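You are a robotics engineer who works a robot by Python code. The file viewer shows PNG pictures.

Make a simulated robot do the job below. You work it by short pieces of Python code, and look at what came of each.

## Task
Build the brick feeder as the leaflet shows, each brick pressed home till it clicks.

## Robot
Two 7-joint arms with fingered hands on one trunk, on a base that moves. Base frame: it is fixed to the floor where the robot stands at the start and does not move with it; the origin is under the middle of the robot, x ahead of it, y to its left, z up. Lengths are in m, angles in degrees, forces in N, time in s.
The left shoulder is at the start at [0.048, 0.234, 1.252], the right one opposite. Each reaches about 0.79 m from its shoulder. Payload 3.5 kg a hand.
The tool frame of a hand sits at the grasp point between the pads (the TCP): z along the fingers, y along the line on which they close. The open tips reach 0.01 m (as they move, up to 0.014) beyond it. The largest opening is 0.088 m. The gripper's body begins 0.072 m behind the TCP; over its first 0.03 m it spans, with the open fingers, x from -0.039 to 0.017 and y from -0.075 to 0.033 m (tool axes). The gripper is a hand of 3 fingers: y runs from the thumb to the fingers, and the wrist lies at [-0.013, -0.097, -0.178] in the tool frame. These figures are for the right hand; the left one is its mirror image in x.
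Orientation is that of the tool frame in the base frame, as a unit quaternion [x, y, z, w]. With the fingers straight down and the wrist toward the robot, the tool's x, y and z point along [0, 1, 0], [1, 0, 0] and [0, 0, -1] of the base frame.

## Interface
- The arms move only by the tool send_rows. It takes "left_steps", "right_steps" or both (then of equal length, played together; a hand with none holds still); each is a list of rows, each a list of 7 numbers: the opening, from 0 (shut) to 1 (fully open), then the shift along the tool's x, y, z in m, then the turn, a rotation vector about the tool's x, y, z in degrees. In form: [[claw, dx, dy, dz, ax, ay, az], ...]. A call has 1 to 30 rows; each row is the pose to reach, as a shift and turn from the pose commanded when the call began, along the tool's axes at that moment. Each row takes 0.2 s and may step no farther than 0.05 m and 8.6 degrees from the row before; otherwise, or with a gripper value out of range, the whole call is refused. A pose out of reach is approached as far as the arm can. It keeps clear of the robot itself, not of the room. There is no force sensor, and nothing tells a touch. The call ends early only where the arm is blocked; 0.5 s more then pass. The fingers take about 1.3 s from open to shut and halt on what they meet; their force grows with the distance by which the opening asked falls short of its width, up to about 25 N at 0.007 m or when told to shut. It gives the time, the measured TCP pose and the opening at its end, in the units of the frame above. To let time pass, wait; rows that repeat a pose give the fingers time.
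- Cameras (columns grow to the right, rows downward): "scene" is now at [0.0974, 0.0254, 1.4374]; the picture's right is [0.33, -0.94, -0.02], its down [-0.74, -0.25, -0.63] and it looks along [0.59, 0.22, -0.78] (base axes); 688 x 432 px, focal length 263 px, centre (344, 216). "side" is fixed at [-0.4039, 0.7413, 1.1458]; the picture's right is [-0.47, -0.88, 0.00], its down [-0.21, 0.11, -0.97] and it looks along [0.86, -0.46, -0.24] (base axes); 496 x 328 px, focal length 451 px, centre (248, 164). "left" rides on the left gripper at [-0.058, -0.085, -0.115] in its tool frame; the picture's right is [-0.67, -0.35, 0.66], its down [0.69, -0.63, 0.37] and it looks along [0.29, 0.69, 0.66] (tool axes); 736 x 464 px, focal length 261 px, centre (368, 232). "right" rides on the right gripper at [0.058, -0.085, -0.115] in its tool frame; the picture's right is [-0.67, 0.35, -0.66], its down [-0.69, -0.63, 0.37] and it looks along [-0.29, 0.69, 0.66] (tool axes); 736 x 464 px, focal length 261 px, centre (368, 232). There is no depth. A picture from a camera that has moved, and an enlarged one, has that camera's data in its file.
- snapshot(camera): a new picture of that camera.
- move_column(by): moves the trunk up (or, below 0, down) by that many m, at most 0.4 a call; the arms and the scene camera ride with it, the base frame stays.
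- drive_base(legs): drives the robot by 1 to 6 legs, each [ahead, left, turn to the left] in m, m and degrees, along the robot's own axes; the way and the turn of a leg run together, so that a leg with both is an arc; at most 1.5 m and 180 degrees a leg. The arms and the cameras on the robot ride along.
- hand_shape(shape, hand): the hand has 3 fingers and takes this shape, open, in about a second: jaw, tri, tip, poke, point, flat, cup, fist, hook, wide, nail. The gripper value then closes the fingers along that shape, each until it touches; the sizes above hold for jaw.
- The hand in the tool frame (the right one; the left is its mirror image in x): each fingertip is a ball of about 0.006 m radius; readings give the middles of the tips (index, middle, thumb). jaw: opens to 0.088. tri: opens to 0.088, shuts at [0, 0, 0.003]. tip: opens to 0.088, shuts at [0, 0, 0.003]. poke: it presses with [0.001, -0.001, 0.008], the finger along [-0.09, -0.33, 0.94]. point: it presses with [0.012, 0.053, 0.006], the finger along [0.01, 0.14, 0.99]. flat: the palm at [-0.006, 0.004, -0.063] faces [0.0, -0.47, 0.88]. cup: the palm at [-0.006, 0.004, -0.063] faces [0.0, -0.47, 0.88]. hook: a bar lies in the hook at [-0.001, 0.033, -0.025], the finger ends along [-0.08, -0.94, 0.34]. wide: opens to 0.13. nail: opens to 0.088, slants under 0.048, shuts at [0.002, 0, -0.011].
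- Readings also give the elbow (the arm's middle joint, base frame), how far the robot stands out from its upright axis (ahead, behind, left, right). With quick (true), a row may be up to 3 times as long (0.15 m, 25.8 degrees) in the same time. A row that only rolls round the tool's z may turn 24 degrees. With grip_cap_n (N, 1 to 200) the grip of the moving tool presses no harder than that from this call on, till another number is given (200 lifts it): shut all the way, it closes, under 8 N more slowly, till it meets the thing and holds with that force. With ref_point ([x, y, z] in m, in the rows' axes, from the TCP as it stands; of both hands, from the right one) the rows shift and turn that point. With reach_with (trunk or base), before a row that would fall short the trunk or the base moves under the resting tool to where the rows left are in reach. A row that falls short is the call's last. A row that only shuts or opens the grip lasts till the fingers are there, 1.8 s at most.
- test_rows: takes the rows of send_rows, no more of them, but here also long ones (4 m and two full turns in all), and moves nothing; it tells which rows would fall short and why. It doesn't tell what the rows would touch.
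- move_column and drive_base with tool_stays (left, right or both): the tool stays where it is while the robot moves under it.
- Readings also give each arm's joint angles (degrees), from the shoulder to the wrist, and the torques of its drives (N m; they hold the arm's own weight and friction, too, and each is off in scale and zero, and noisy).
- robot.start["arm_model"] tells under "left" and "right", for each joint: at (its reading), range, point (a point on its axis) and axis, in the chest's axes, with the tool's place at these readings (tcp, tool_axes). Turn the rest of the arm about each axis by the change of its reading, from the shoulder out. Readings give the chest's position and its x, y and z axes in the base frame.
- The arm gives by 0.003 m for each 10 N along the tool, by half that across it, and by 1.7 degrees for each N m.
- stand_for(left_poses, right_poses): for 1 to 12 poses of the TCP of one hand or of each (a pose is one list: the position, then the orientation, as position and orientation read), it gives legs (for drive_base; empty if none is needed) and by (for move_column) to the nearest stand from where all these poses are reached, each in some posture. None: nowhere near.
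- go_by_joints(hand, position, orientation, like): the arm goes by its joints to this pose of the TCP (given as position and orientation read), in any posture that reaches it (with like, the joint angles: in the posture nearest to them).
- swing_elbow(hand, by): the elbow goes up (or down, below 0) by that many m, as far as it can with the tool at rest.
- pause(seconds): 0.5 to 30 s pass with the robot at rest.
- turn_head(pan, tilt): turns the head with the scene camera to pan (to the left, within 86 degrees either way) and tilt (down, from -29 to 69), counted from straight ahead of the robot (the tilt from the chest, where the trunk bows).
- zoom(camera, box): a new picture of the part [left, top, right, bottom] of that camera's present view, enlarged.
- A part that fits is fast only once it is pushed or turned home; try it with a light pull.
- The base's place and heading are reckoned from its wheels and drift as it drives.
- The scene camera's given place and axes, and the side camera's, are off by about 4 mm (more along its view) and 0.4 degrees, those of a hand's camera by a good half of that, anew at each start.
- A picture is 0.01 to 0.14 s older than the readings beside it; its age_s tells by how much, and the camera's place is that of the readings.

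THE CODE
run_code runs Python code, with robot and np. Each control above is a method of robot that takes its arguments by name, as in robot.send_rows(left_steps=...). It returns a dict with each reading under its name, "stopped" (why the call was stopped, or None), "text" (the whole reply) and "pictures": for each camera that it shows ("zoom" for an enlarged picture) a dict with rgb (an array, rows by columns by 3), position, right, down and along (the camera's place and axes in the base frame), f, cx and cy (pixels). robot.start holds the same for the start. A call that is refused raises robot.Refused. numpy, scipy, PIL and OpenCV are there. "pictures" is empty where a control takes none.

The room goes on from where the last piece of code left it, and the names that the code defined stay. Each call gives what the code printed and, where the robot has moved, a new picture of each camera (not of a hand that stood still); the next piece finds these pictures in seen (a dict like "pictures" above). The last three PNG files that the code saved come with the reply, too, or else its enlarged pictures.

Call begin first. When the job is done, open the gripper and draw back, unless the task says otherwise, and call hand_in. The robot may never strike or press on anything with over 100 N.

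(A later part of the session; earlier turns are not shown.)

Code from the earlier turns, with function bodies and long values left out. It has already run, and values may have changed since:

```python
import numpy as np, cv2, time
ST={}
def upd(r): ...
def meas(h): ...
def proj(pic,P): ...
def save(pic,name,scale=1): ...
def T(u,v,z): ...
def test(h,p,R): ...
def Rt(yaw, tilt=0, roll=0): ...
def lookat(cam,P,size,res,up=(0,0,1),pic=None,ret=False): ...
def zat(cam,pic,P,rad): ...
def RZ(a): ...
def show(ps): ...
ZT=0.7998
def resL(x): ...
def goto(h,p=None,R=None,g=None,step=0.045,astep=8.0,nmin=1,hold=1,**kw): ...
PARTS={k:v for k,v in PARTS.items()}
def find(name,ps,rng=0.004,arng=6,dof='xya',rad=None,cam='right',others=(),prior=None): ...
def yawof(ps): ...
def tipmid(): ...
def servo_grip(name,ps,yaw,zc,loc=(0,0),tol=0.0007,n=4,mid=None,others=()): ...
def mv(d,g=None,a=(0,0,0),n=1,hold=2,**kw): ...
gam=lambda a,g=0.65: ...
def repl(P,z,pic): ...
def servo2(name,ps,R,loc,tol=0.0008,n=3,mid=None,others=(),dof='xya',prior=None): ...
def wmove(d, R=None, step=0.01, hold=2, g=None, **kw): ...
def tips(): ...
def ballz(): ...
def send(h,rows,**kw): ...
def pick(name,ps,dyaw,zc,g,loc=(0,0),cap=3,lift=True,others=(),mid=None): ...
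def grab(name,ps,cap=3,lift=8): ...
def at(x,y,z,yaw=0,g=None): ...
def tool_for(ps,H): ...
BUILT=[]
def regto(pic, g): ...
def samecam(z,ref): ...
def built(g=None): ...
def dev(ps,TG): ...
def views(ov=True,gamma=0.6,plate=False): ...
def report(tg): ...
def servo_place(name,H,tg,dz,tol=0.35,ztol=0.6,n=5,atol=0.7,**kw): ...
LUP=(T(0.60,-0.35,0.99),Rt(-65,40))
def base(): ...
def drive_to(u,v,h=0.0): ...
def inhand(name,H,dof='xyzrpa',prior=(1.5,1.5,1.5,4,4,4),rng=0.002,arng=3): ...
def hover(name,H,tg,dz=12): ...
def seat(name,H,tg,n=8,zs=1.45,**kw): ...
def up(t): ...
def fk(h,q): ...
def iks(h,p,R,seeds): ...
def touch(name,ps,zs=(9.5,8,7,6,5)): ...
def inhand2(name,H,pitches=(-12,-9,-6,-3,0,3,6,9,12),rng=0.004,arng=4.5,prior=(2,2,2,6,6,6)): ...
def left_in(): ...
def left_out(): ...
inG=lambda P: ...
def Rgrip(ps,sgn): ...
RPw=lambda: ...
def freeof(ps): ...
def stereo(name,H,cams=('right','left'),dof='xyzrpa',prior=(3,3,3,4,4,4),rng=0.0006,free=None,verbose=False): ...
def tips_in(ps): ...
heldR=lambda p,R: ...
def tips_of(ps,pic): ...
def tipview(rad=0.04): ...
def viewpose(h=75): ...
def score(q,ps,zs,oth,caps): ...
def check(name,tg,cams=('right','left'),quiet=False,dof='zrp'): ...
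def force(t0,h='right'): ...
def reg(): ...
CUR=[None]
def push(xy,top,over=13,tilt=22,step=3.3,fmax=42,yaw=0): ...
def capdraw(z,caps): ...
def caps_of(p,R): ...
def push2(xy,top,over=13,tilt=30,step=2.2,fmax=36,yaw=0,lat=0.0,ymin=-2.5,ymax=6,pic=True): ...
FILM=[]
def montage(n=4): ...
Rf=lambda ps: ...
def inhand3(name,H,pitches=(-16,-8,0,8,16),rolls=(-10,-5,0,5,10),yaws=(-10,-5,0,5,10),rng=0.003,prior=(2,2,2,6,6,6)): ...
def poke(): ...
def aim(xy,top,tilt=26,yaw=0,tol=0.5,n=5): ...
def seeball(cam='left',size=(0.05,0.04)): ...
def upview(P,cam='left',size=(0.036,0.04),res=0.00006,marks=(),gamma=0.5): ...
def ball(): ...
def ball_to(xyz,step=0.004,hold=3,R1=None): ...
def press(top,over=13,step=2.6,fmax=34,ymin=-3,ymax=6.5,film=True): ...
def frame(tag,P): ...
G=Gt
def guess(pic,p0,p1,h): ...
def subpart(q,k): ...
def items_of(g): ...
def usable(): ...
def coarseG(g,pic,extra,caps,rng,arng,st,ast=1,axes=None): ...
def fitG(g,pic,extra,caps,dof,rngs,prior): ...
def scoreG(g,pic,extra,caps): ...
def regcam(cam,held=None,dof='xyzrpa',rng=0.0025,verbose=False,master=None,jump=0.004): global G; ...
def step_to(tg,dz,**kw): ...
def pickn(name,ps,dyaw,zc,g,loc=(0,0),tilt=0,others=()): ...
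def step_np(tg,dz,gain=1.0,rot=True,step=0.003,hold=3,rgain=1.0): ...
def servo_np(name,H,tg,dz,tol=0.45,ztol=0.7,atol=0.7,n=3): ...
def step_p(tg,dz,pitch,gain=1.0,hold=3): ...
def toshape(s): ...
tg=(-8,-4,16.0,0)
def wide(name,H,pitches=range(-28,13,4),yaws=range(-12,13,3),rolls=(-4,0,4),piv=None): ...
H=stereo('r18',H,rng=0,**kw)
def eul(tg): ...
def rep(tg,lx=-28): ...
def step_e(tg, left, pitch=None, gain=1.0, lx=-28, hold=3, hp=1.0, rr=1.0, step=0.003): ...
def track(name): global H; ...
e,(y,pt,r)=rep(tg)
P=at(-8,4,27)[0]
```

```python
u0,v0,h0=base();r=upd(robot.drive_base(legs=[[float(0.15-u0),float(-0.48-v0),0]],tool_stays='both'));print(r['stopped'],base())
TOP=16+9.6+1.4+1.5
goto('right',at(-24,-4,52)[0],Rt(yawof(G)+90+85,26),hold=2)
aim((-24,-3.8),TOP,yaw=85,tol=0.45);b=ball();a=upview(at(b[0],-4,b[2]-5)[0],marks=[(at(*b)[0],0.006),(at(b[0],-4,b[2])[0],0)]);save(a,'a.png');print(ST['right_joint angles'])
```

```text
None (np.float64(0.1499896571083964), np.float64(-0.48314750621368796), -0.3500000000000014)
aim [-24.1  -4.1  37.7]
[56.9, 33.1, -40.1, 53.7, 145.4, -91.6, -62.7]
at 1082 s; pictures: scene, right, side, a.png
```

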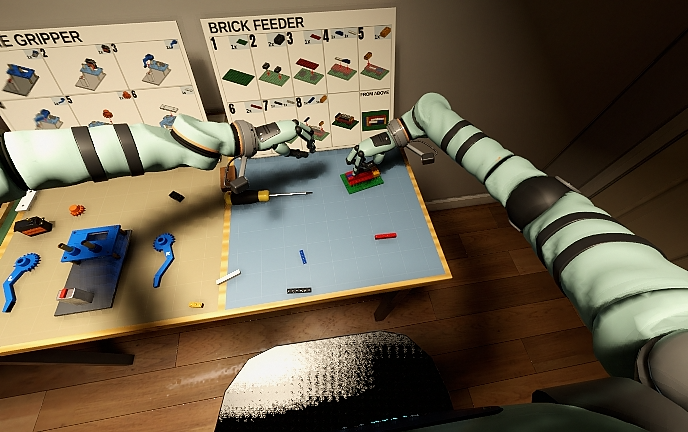

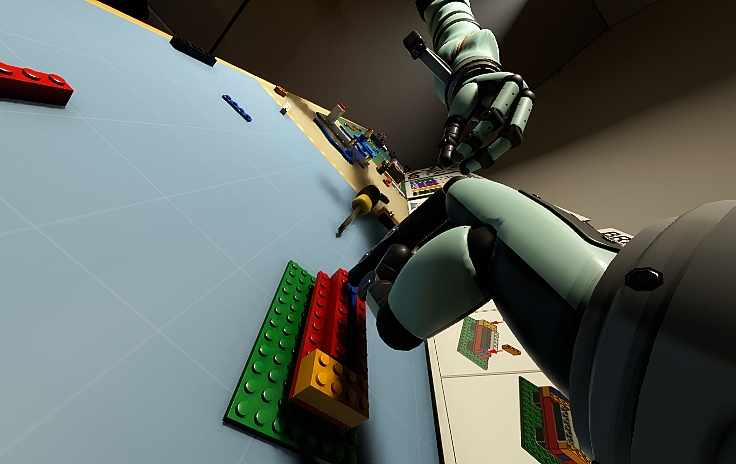

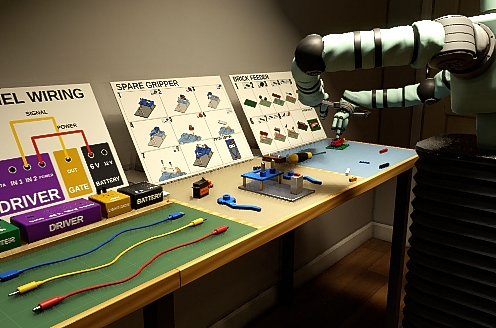

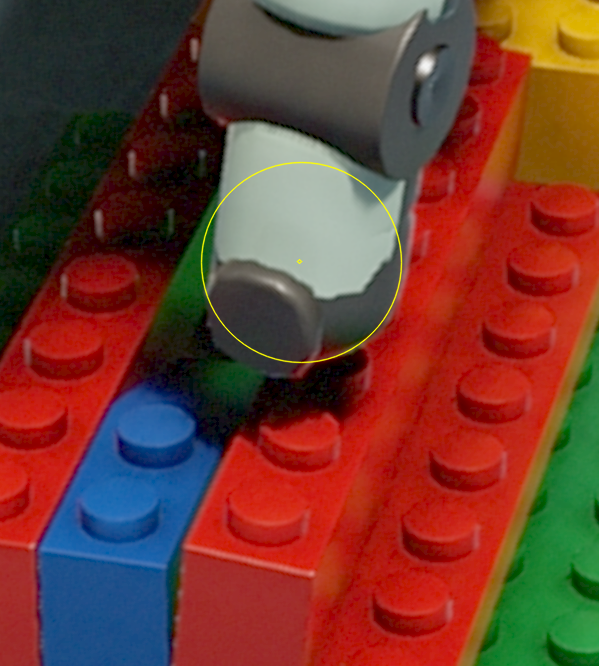

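```python
def press(top,over=13,step=2.6,fmax=34,ymin=-3,ymax=6.5,film=True,side=(0,0)):
    b0=ball();gap=b0[2]-6-top;tot=0;Rw=stereo.tool[1].inv();t0=np.array(ST['right_joint torques']);log=[];P=at(b0[0],b0[1],top-3)[0];FILM.clear();i=0
    while tot<gap+over-0.01:
        s=min(step+(gap if tot==0 else 0),gap+over-tot);sd=G[1].apply([side[0],side[1],0])*(0.5 if i<2 else 0);i+=1
        mv(Rw.apply(np.array([0,0,-s])+sd),n=max(1,int(s/1.0)),hold=2);tot+=s
        F=force(t0);t=np.array(ST['right_fingertips'][0])*1000;log.append('%.0fmm:%.0fN(%.0f,%.0f)'%(tot-gap,-F[2],t[0],t[1]))
        if film: frame('%.0f'%(tot-gap),P)
        if -F[2]>fmax or t[1]<ymin or t[1]>ymax or abs(t[0]-1.5)>4: break
    mv(Rw.apply([0,0,tot+3]),n=max(1,int(np.ceil((tot+3)/5.0))),hold=2)
    if film: frame('up',P)
    print('press',np.round(b0,1),' '.join(log))
press(TOP,over=14,side=(0,1.0));save(montage(4),'b.png')
wmove([0,0,15],step=0.01,hold=2);reg();stereo('r18',H,free=(-8,-4,16.6,0));report(tg);print(show(G))
```

```text
press [-24.1  -4.1  37.7] 3mm:3N(1,0) 5mm:8N(2,1) 8mm:12N(2,2) 10mm:18N(3,1) 13mm:23N(3,1) 14mm:27N(3,1)
base now uvz [ 702.65 -610.04  799.8 ] yaw -75.66 pitch 0.00 roll 0.00
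dev [-0.05  0.01  0.92] rot [-0.05 -1.71 -0.09] | hand [  0.67 -34.44  30.14] [0.06, 0.1] j1 14.1 j6 0.31
uvz [ 702.65 -610.04  799.8 ] yaw -75.66 pitch 0.00 roll 0.00
at 1091 s; pictures: scene, right, side, b.png
```

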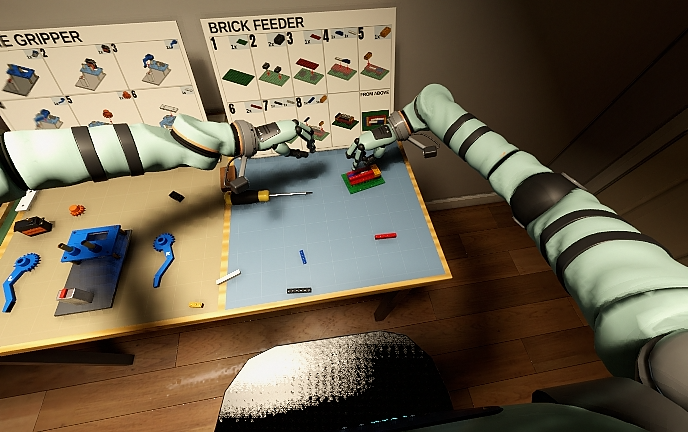

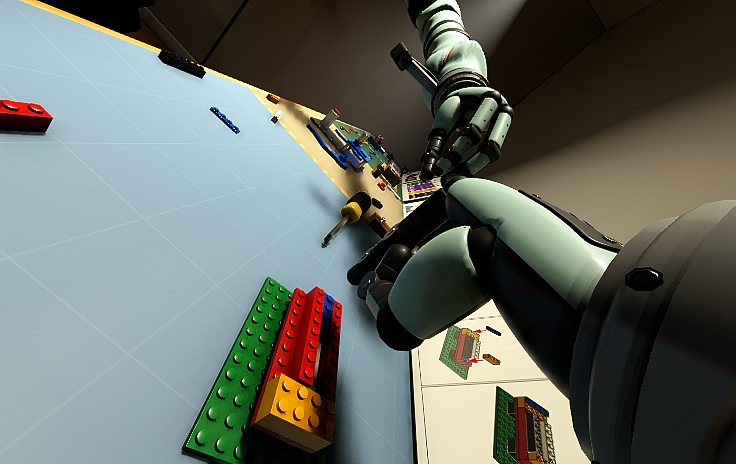

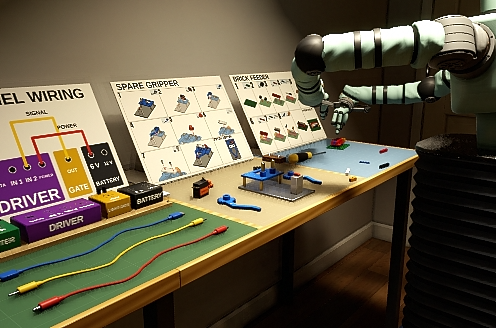

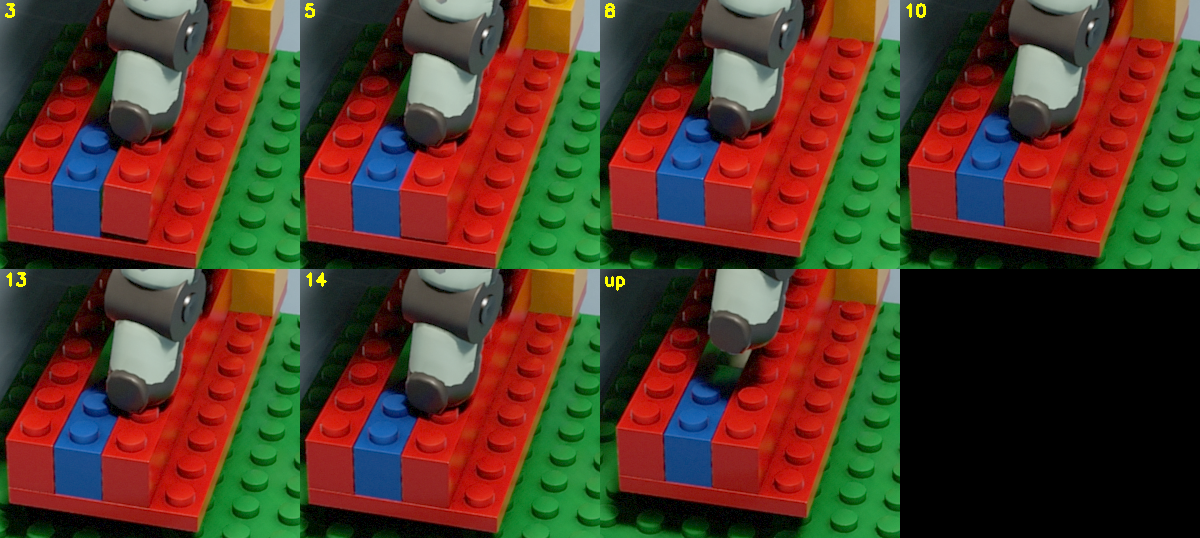

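```python
aim((8,-3.9),TOP-0.1,yaw=80,tol=0.5);press(TOP-0.1,over=15);save(montage(4),'b.png')
wmove([0,0,20],step=0.01,hold=2);reg();check('r18',tg);save(views(),'a.png');print(show(G))
```

```text
aim [ 8.2 -3.6 36.9]
press [ 8.2 -3.6 36.9] 3mm:3N(3,1) 5mm:8N(3,1) 8mm:13N(3,1) 10mm:17N(2,0) 13mm:19N(2,0) 15mm:24N(2,1)
check r18 gap (-36,-4):0.19 (20,-4):-0.01 [0.06, 0.08]
uvz [ 702.65 -610.04  799.8 ] yaw -75.66 pitch 0.00 roll 0.00
at 1103 s; pictures: scene, right, side, b.png, a.png
```

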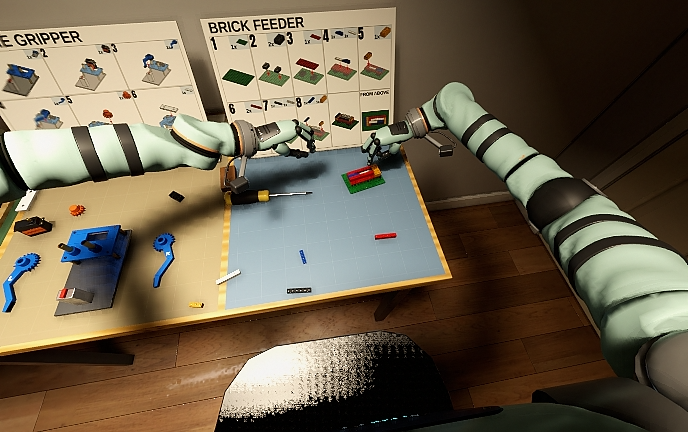

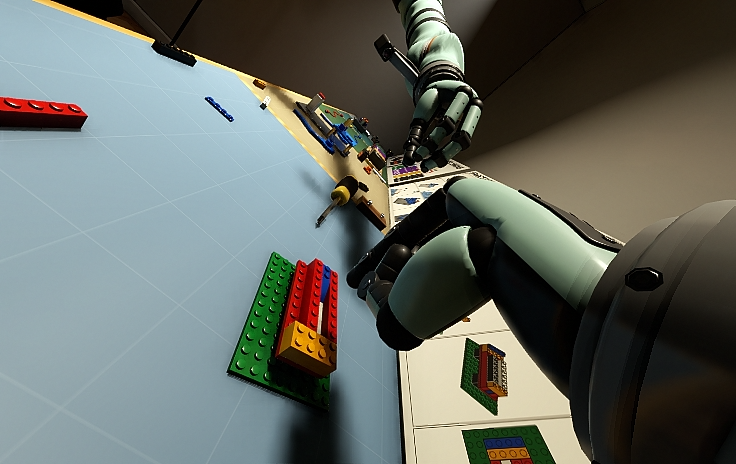

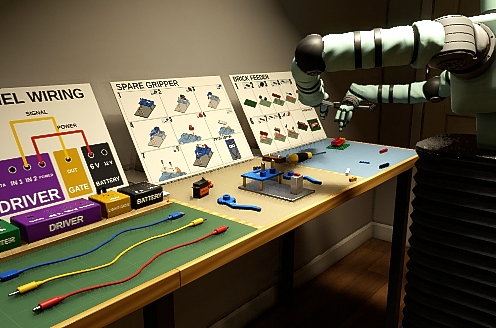

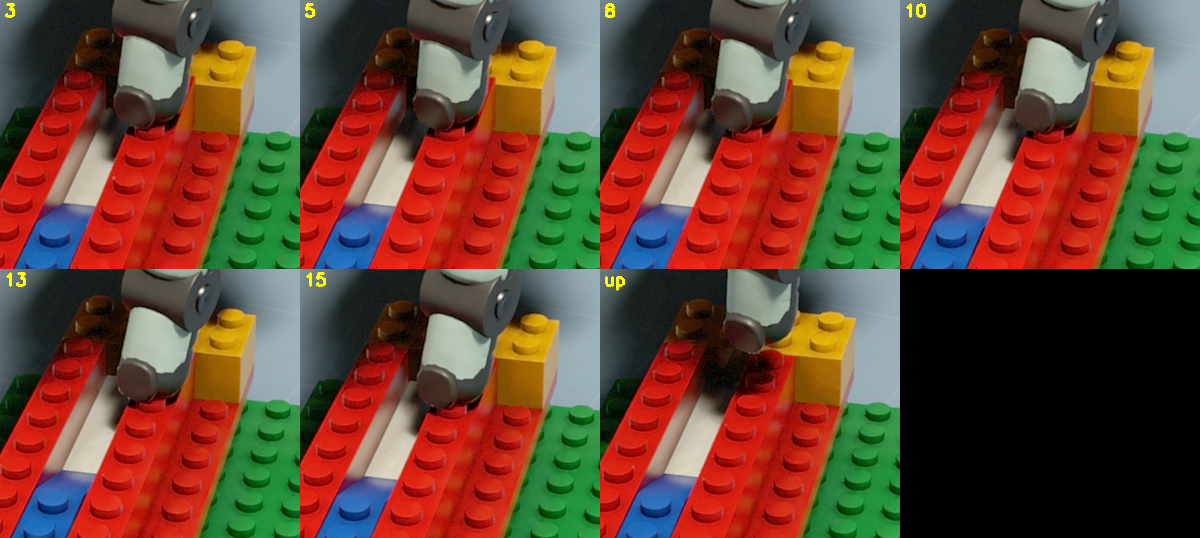

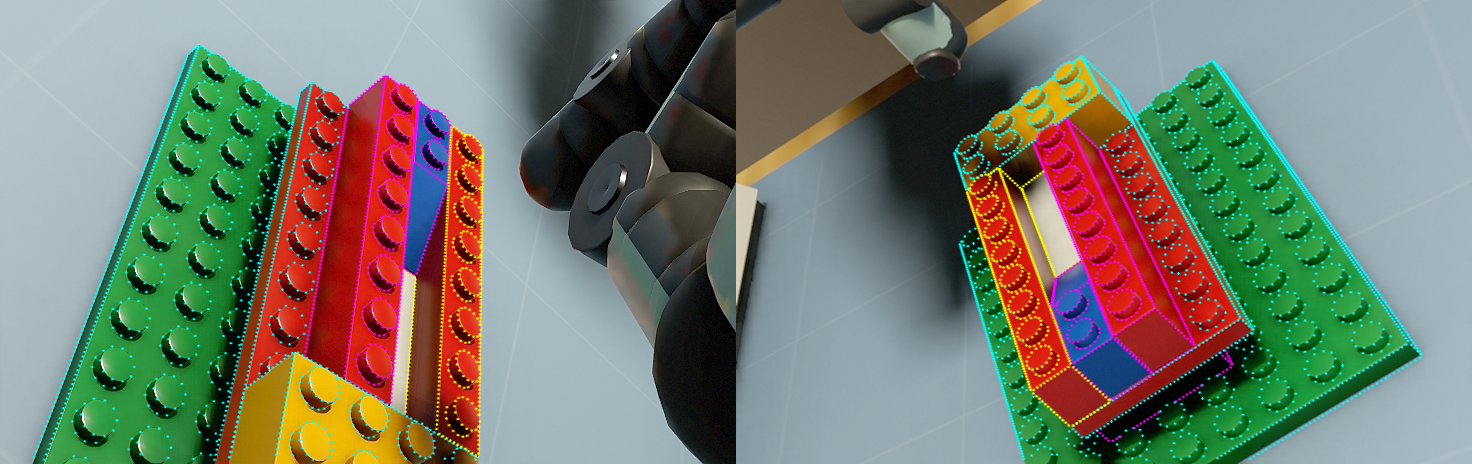

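```python
T2=16+9.6+1.5
aim((-32,-3.9),T2,yaw=85,tol=0.6);press(T2,over=10,step=3.4,film=False)
wmove([0,0,22],step=0.01,hold=2);reg();check('r18',tg)
P=at(-40,0,20)[0];save(np.hstack([gam(lookat('side',P,(0.05,0.04),0.05/736),0.55),gam(lookat('left',P,(0.05,0.04),0.05/736),0.55)]),'b.png');print(show(G))
```

```text
base now uvz [ 703.61 -611.6   799.8 ] yaw -75.75 pitch 0.00 roll 0.00
aim [-31.7  -3.9  36.1]
press [-31.7  -3.9  36.1] 3mm:7N(2,1) 7mm:12N(2,1) 10mm:19N(2,1)
base now uvz [ 703.3  -609.52  799.8 ] yaw -75.78 pitch 0.00 roll 0.00
check r18 gap (-36,-4):0.00 (20,-4):0.05 [0.07, 0.1]
uvz [ 703.3  -609.52  799.8 ] yaw -75.78 pitch 0.00 roll 0.00
at 1114 s; pictures: scene, right, side, b.png
```

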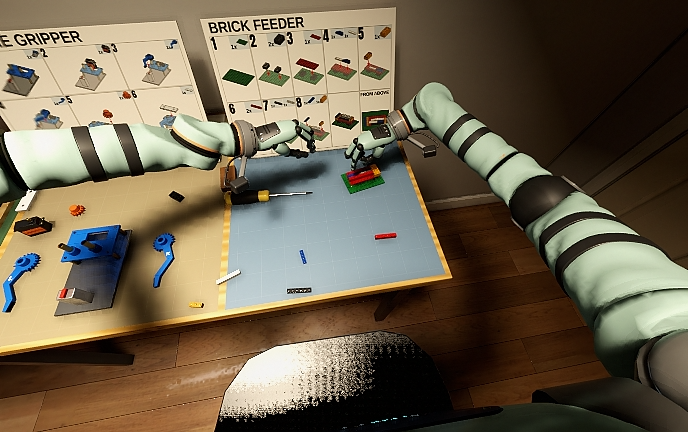

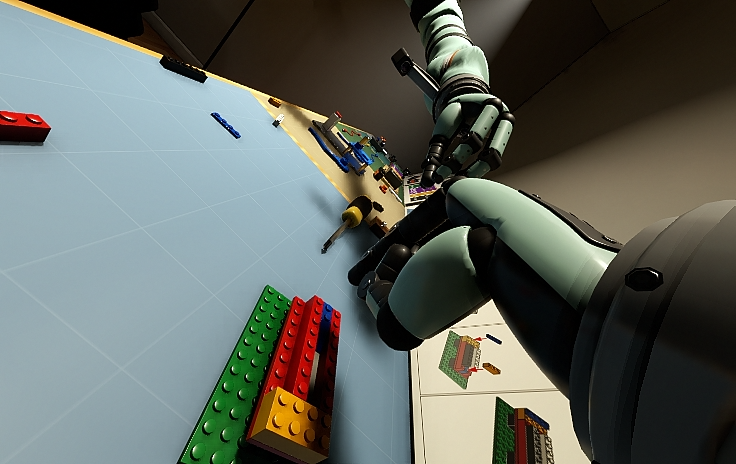

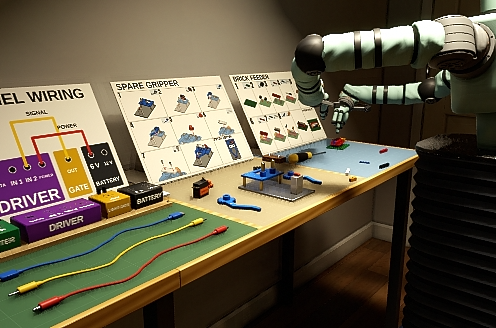

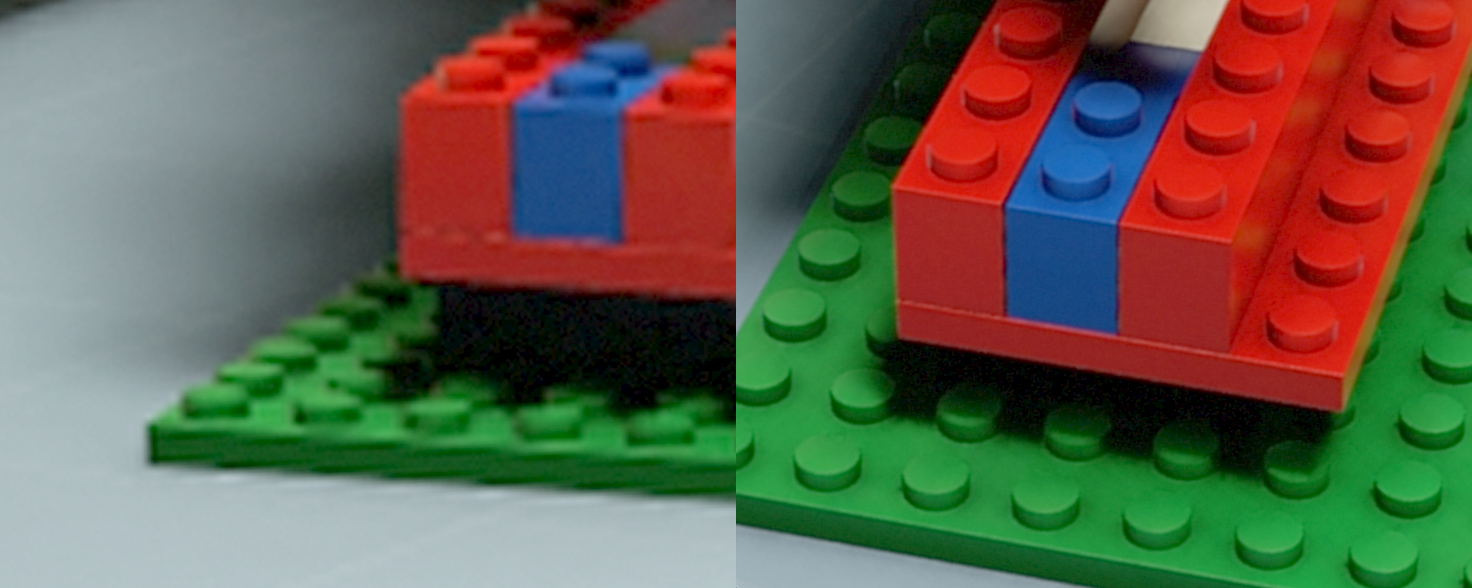

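```python
BUILT.append(('r18',-8,-4,16.0,0));CUR[0]=None
aim((-32,11.8),T2,yaw=85,tol=0.6);press(T2,over=11,step=3.7,film=False)
wmove([0,0,22],step=0.01,hold=2);reg()
P=at(-40,4,20)[0];save(np.hstack([gam(lookat('side',P+T(0.004,0,0),(0.05,0.04),0.05/736),0.55),gam(lookat('left',P,(0.05,0.04),0.05/736),0.55)]),'b.png');print(show(G))
```

```text
base now uvz [ 702.45 -607.52  799.8 ] yaw -75.71 pitch 0.00 roll 0.00
base now uvz [ 704.13 -608.77  799.8 ] yaw -75.73 pitch 0.00 roll 0.00
aim [-31.7  11.8  36.1]
press [-31.7  11.8  36.1] 4mm:8N(2,-1) 7mm:14N(2,1) 11mm:21N(2,0)
uvz [ 704.13 -608.77  799.8 ] yaw -75.73 pitch 0.00 roll 0.00
at 1124 s; pictures: scene, right, side, b.png
```

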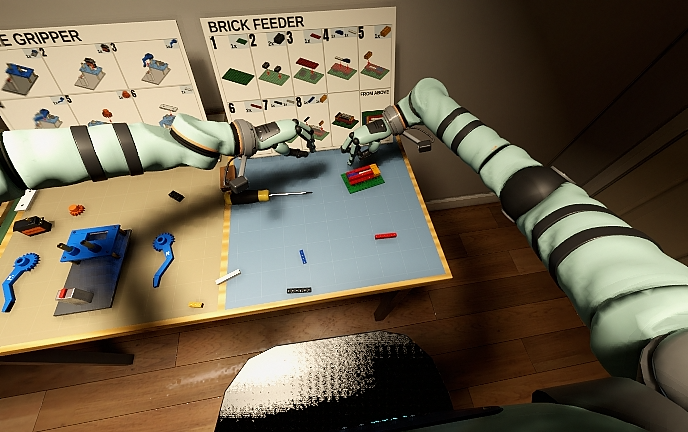

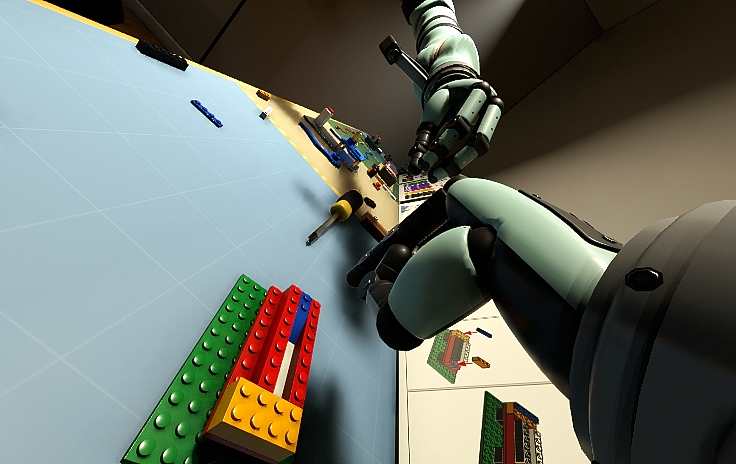

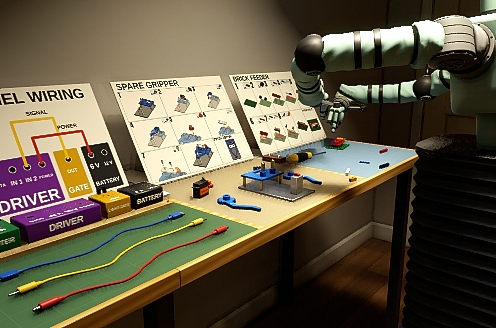

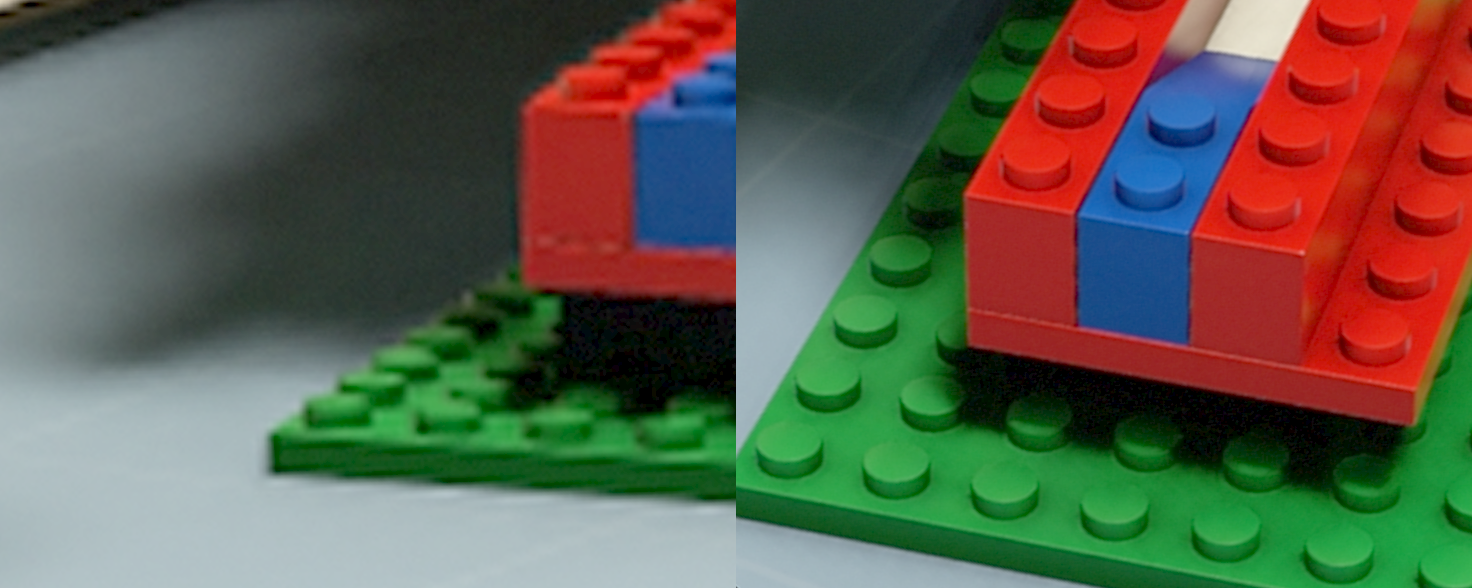

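```python
def face(cam,c,ex,ey,size,res=0.00004,gamma=0.6,rad=0.014):
    z=regcam(cam,CUR[0],master=False);P=at(*c)[0];zz=samecam(zat(cam,z[1],P,rad),z[0]);ex=G[1].apply(ex);ey=G[1].apply(ey)
    w,h=int(size[0]/res),int(size[1]/res);X,Y=np.meshgrid((np.arange(w)-w/2+.5)*res,(np.arange(h)-h/2+.5)*res)
    uv=proj(zz,(P+X[...,None]*ex+Y[...,None]*ey).reshape(-1,3)).reshape(h,w,2).astype(np.float32)-0.5
    return np.ascontiguousarray(gam(cv2.remap(zz['rgb'],uv[...,0],uv[...,1],cv2.INTER_CUBIC),gamma))
im=face('left',(-39.9,0,20),(0,-1,0),(0,0,-1),(0.036,0.02),gamma=0.8)
for zz_ in (12.8,16,25.6):
    y=int((20-zz_)/0.04+250);im[y,::12]=(255,255,0)
save(im,'a.png',1.5)
g_=im.astype(float).sum(2)
for nm,yy in(('far',12),('slope',4),('near',-4)):
    c=int(450-yy/0.04);pr=np.median(g_[:,c-70:c+70],axis=1);d=np.gradient(cv2.GaussianBlur(pr[:,None],(1,0),0,sigmaY=1.5)[:,0]);seg=slice(90,130);i=np.argmin(d[seg])+90;print(nm,'top edge z %.2f'%(20-(i+.5-250)*0.04))
```

```text
far top edge z 25.62
slope top edge z 25.54
near top edge z 25.50
at 1124 s; pictures: a.png
```

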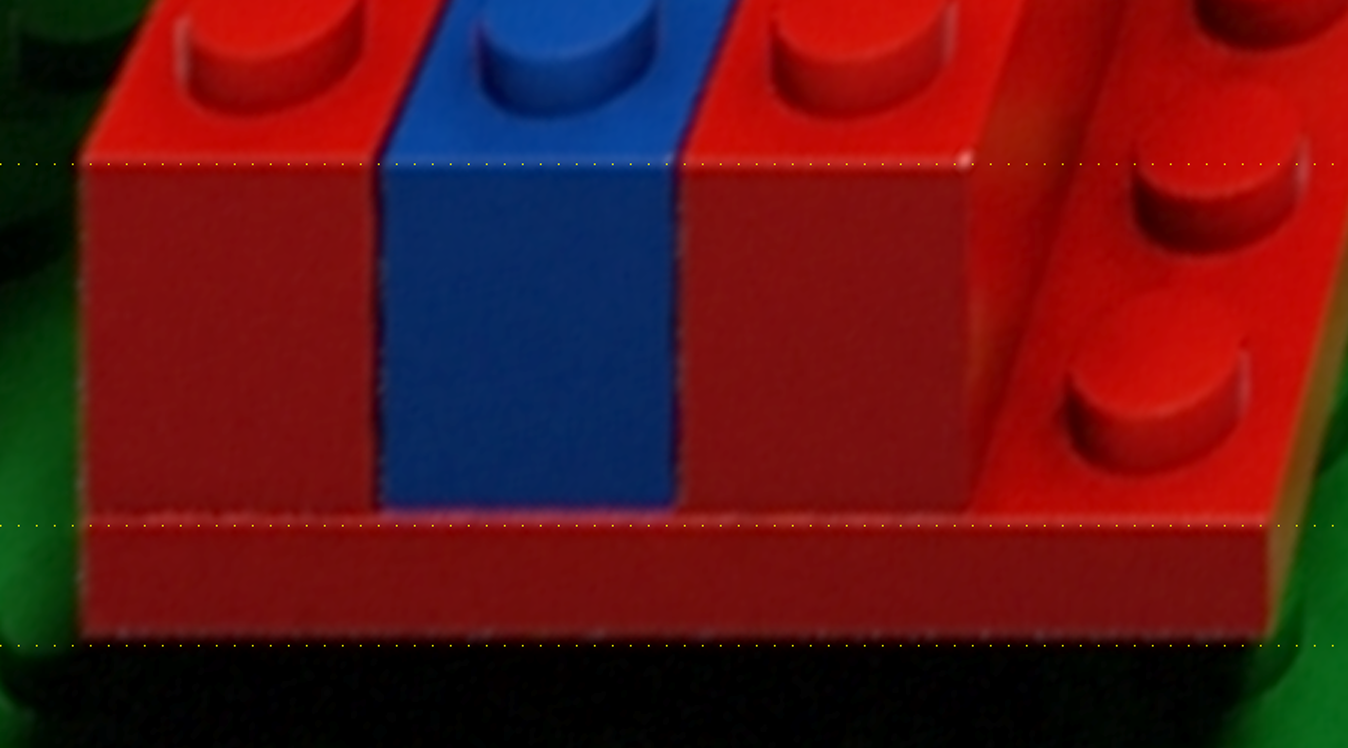

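```python
wmove([0,0,30],step=0.02,hold=0)
goto('right',T(0.62,-0.66,0.92),Rt(85));toshape('tip')
goto('left',T(0.66,-0.36,0.99),LUP[1])
drive_to(0.03,-0.36)
bk=(T(0.437,-0.447,ZT),RZ(85))
print(show(meas('left')),test('right',bk[0]+[0,0,0.007],Rt(85))[:200])
goto('right',bk[0]+[0,0,0.07],Rt(85),0.70,hold=3);print(ST['right_joint angles'])
bk=find('b16',bk,rng=0.016,arng=9);save(find.im,'a.png');tips()
```

```text
None (np.float64(0.028559585186726244), np.float64(-0.36394164380290717), -0.15000000000000213)
uvz [ 531.76 -235.56  989.7 ] yaw 25.50 pitch 0.05 roll 140.14 every row is in reach
right fingertips at the last pose, as now bent (base frame): [[0.56, -0.204, 0.805], [0.582, -0.252, 0.846], [0.589, -0.299, 0.806]]
[52.7, 53.3, -52.2, 115.1, 100.1, -70.0, -3.2]
fit [-0.27  0.1   0.    0.    0.    0.43] [(401, 420, 0.076)] sd [0.04 0.09 0.14]
b16 uvz [ 442.94 -435.6   799.8 ] yaw 85.43 pitch 0.00 roll 0.00
1132.6 0.0589 [[0.0003, 0.0358, 0.0037], [-0.0067, -0.0028, -0.0398], [0.0006, -0.0364, 0.0036]]
at 1133 s; pictures: scene, right, left, side, a.png
```

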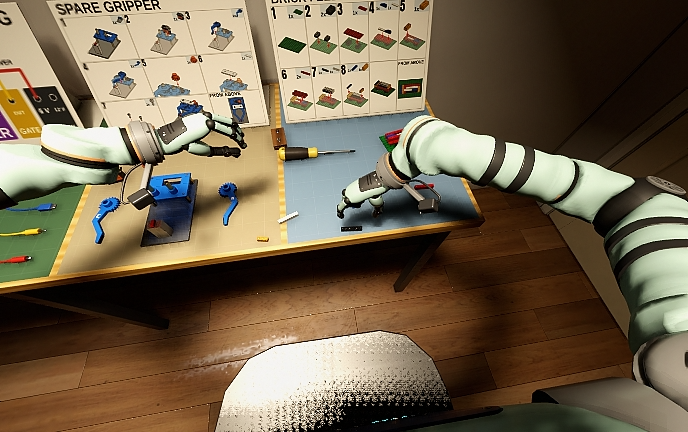

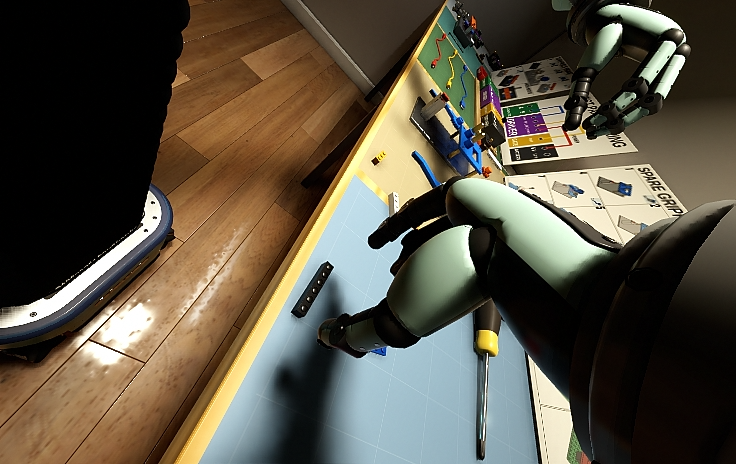

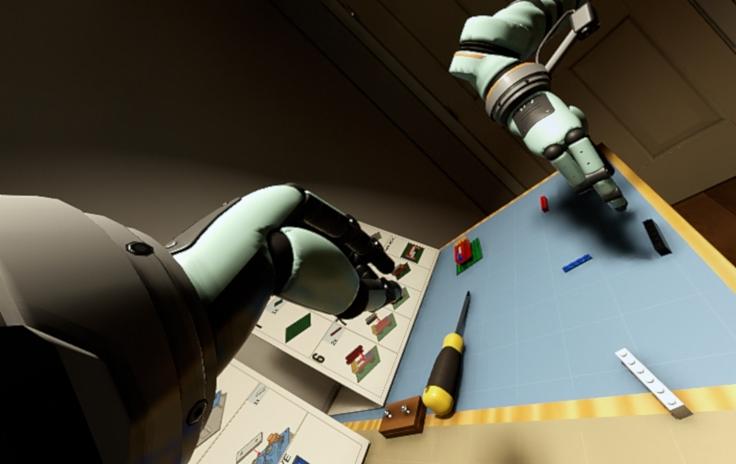

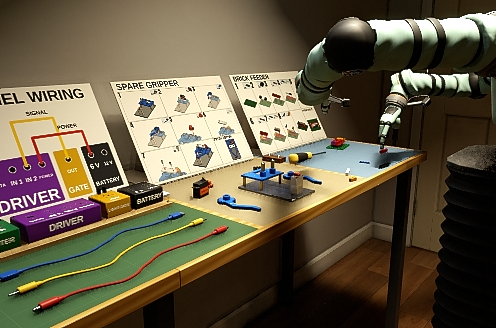

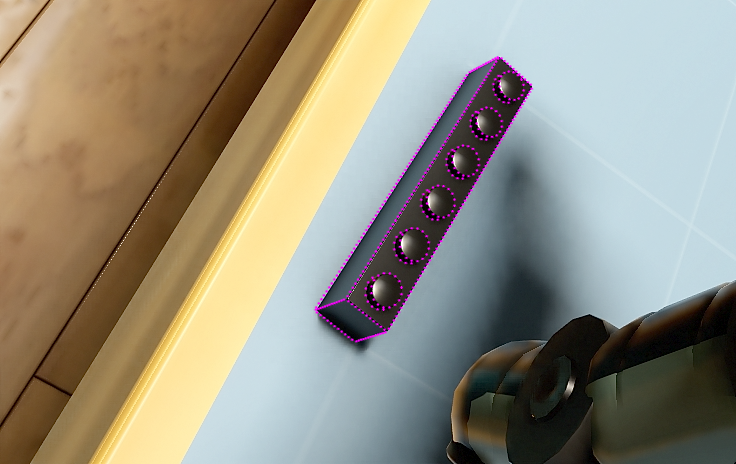

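```python
bk=pick('b16',bk,0,0.0077,0.68);save(find.im,'a.png');print(ballz());tips()
save(np.hstack([gam(lookat('left',bk[0]+[0,0,0.008],(0.07,0.06),0.07/736),0.5),gam(lookat('side',bk[0]+[0,0,0.008],(0.07,0.06),0.07/736),0.5)]),'b.png')
```

```text
fit [-0.06  0.31  0.    0.    0.    0.09] [(387, 420, 0.092)] sd [0.04 0.1  0.14]
b16 uvz [ 441.3  -437.08  799.8 ] yaw 85.51 pitch 0.00 roll 0.00
to go [1.66 1.66 4.26] [-0.03  0.07 -0.07]
fit [ 0.18 -0.17  0.    0.    0.    0.02] [(376, 402, 0.072)] sd [0.04 0.1  0.13]
b16 uvz [ 441.15 -436.34  799.8 ] yaw 85.53 pitch 0.00 roll 0.00
to go [-0.3  -0.11  0.06] [-0.04  0.08 -0.01]
fit [0.2  0.19 0.   0.   0.   0.01] [(371, 402, 0.078)] sd [0.04 0.1  0.13]
b16 uvz [ 441.14 -436.35  799.8 ] yaw 85.54 pitch 0.00 roll 0.00
to go [-0.27 -0.11 13.96] [-0.04  0.08 -0.01]
fit [0.36 0.13 0.   0.   0.   0.08] [(370, 417, 0.093)] sd [0.04 0.09 0.13]
b16 uvz [ 441.65 -436.31  799.8 ] yaw 85.62 pitch 0.00 roll 0.00
to go [-0.45  0.49  0.36] [ 0.03  0.08 -0.18]
0.008061457560435414
1136.1 0.0584 [[0.0003, 0.0358, 0.0037], [-0.0067, -0.0028, -0.0398], [0.0001, -0.0371, 0.0019]]
at 1136 s; pictures: scene, right, side, a.png, b.png
```

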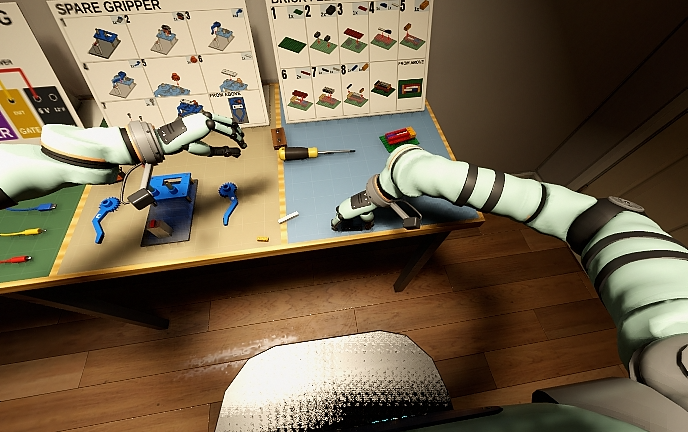

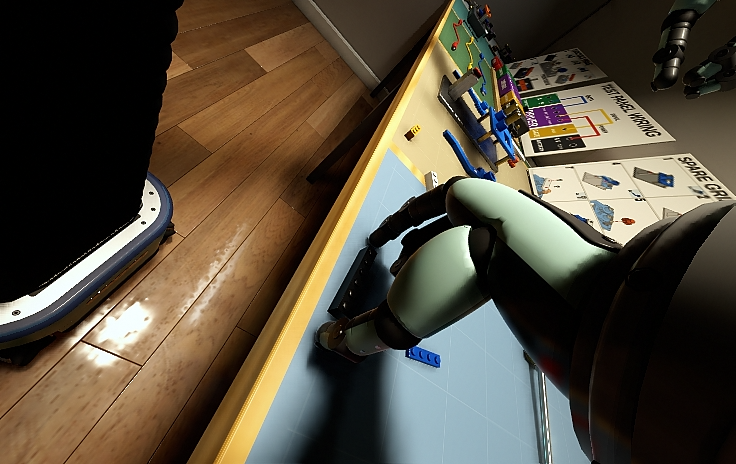

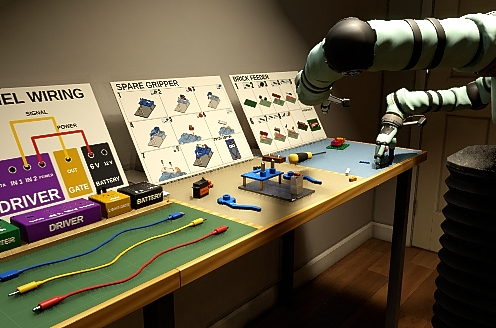

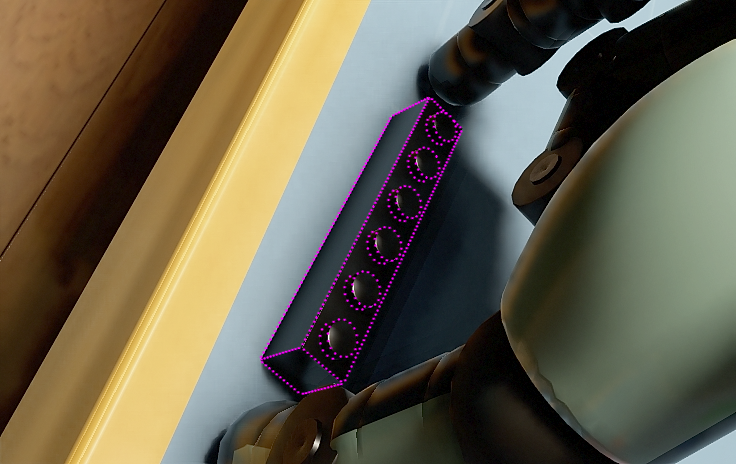

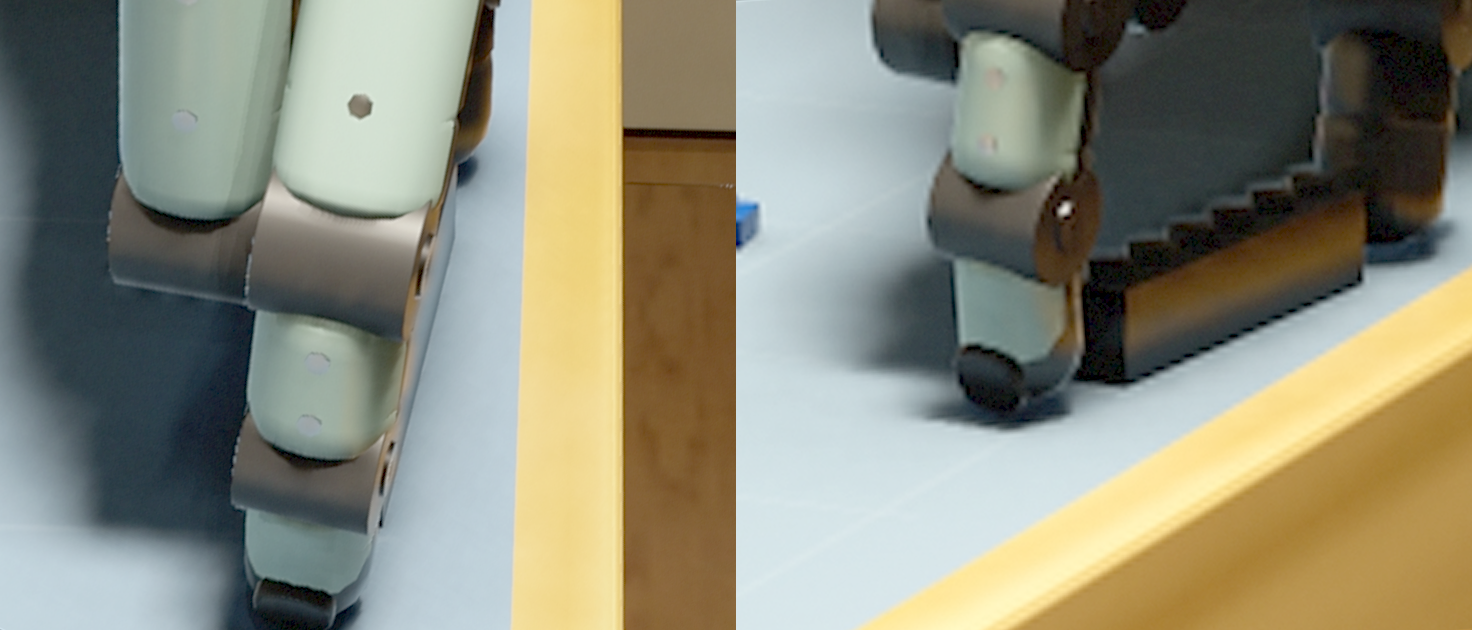

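```python
H=grab('b16',bk,cap=3,lift=8);save(find.im,'a.png')
save(gam(lookat('side',bk[0]+[0,0,0.012],(0.07,0.06),0.07/736),0.5),'b.png')
```

```text
1137.4 0.0441 [[0.0001, 0.0269, 0.0031], [-0.0069, -0.0033, -0.0423], [0.0005, -0.0301, 0.0023]]
expected in hand [-0.1925 -0.15   11.1742]
1138.5 0.0429 [[0.0, 0.0262, 0.0043], [-0.0068, -0.0031, -0.0437], [0.0005, -0.0301, 0.0023]]
in hand [ 0.45  1.41 10.32] by tips [ 2.62 -1.95  5.68] grip height 2.4 uvz [ 441.69 -433.5   808.42] yaw 84.54 pitch 1.51 roll 1.33
at 1139 s; pictures: scene, right, side, a.png, b.png
```

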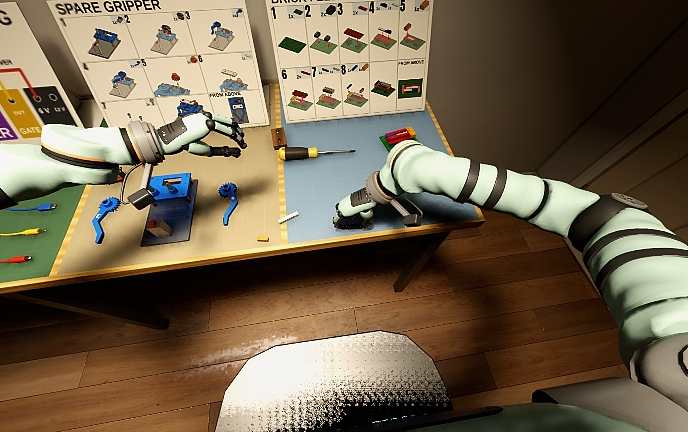

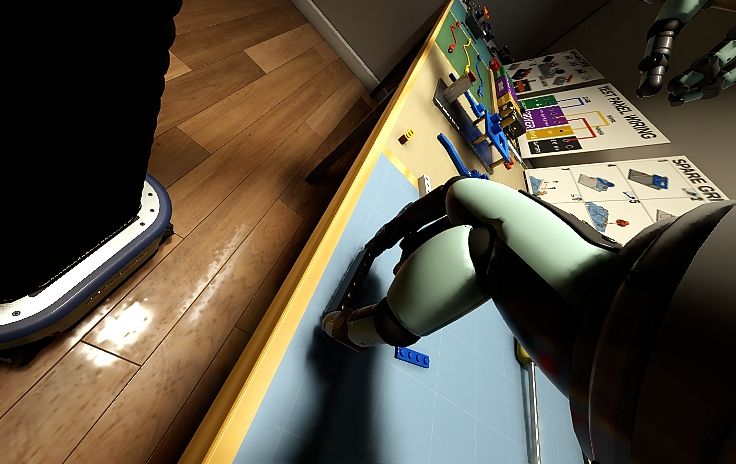

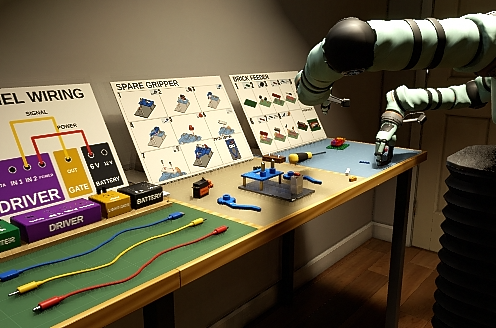

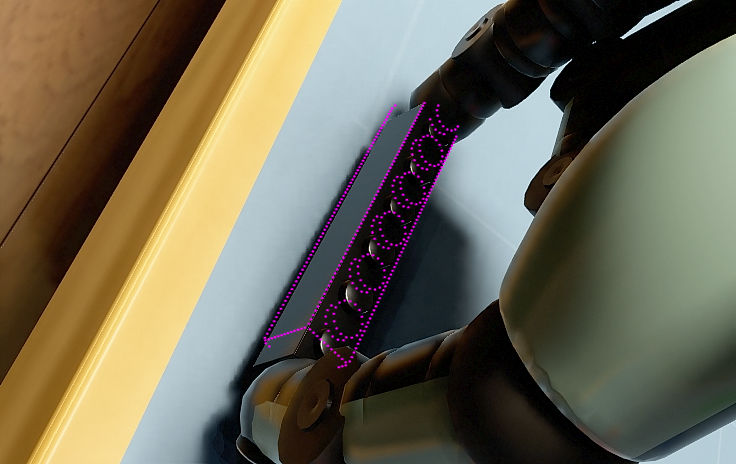

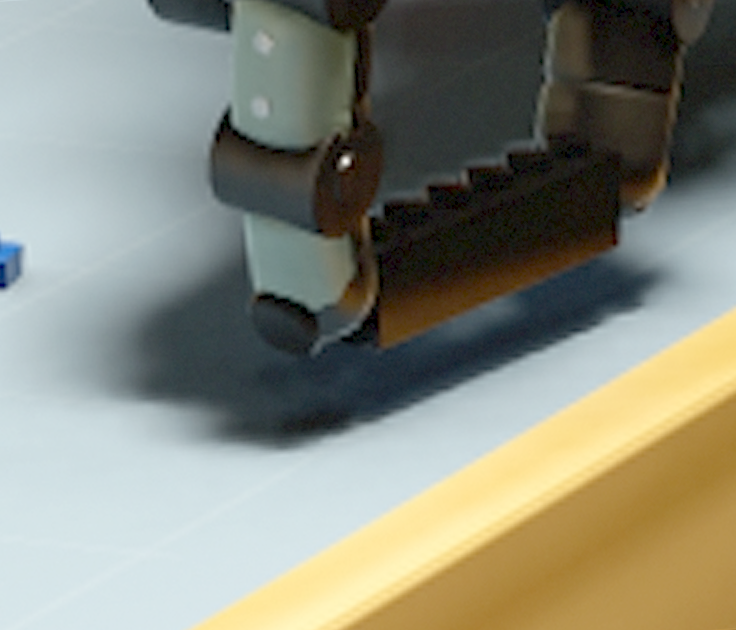

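```python
H=(np.array([0.0,-0.002,0.011]),H[1]);H=inhand('b16',H,prior=(.7,.7,.7,4,4,4),rng=0.0012);save(find.im,'b.png')
wmove([15,0,50],step=0.012,hold=0)
goto('right',T(0.54,-0.50,0.90),Rt(95),step=0.03,astep=4)
drive_to(0.15,-0.48);print(show(meas('right')),show(meas('left')))
H=inhand('b16',H,prior=(.7,.7,.7,4,4,4),rng=0.0012);tips();save(find.im,'a.png')
tg=(-8,12,25.6,180);print(test('right',*tool_for(at(*tg),H))[:200])
```

```text
in hand [ 0.33 -1.64 10.69] by tips [ 0.54 -1.95 10.25] grip height 6.9 uvz [ 441.57 -436.55  808.05] yaw 85.56 pitch -0.54 roll 1.66
None (np.float64(0.14725581665116838), np.float64(-0.4712510312587098), 0.5500000000000007)
uvz [ 661.51 -612.33  900.1 ] yaw -174.87 pitch -0.00 roll 179.53 uvz [ 652.29 -349.01  989.9 ] yaw 25.63 pitch -0.01 roll 140.11
in hand [-0.   -2.68 10.64] by tips [-0.19 -2.4  11.04] grip height 7.1 uvz [ 660.72 -616.27  889.15] yaw 95.12 pitch 0.60 roll 0.41
1143.4 0.0429 [[0.0, 0.0262, 0.0043], [-0.0066, -0.0037, -0.0447], [0.0004, -0.031, 0.0036]]
every row is in reach
right fingertips at the last pose, as now bent (base frame): [[0.868, -0.263, 0.832], [0.891, -0.283, 0.881], [0.902, -0.309, 0.832]]
at 1143 s; pictures: scene, right, left, side, b.png, a.png
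```

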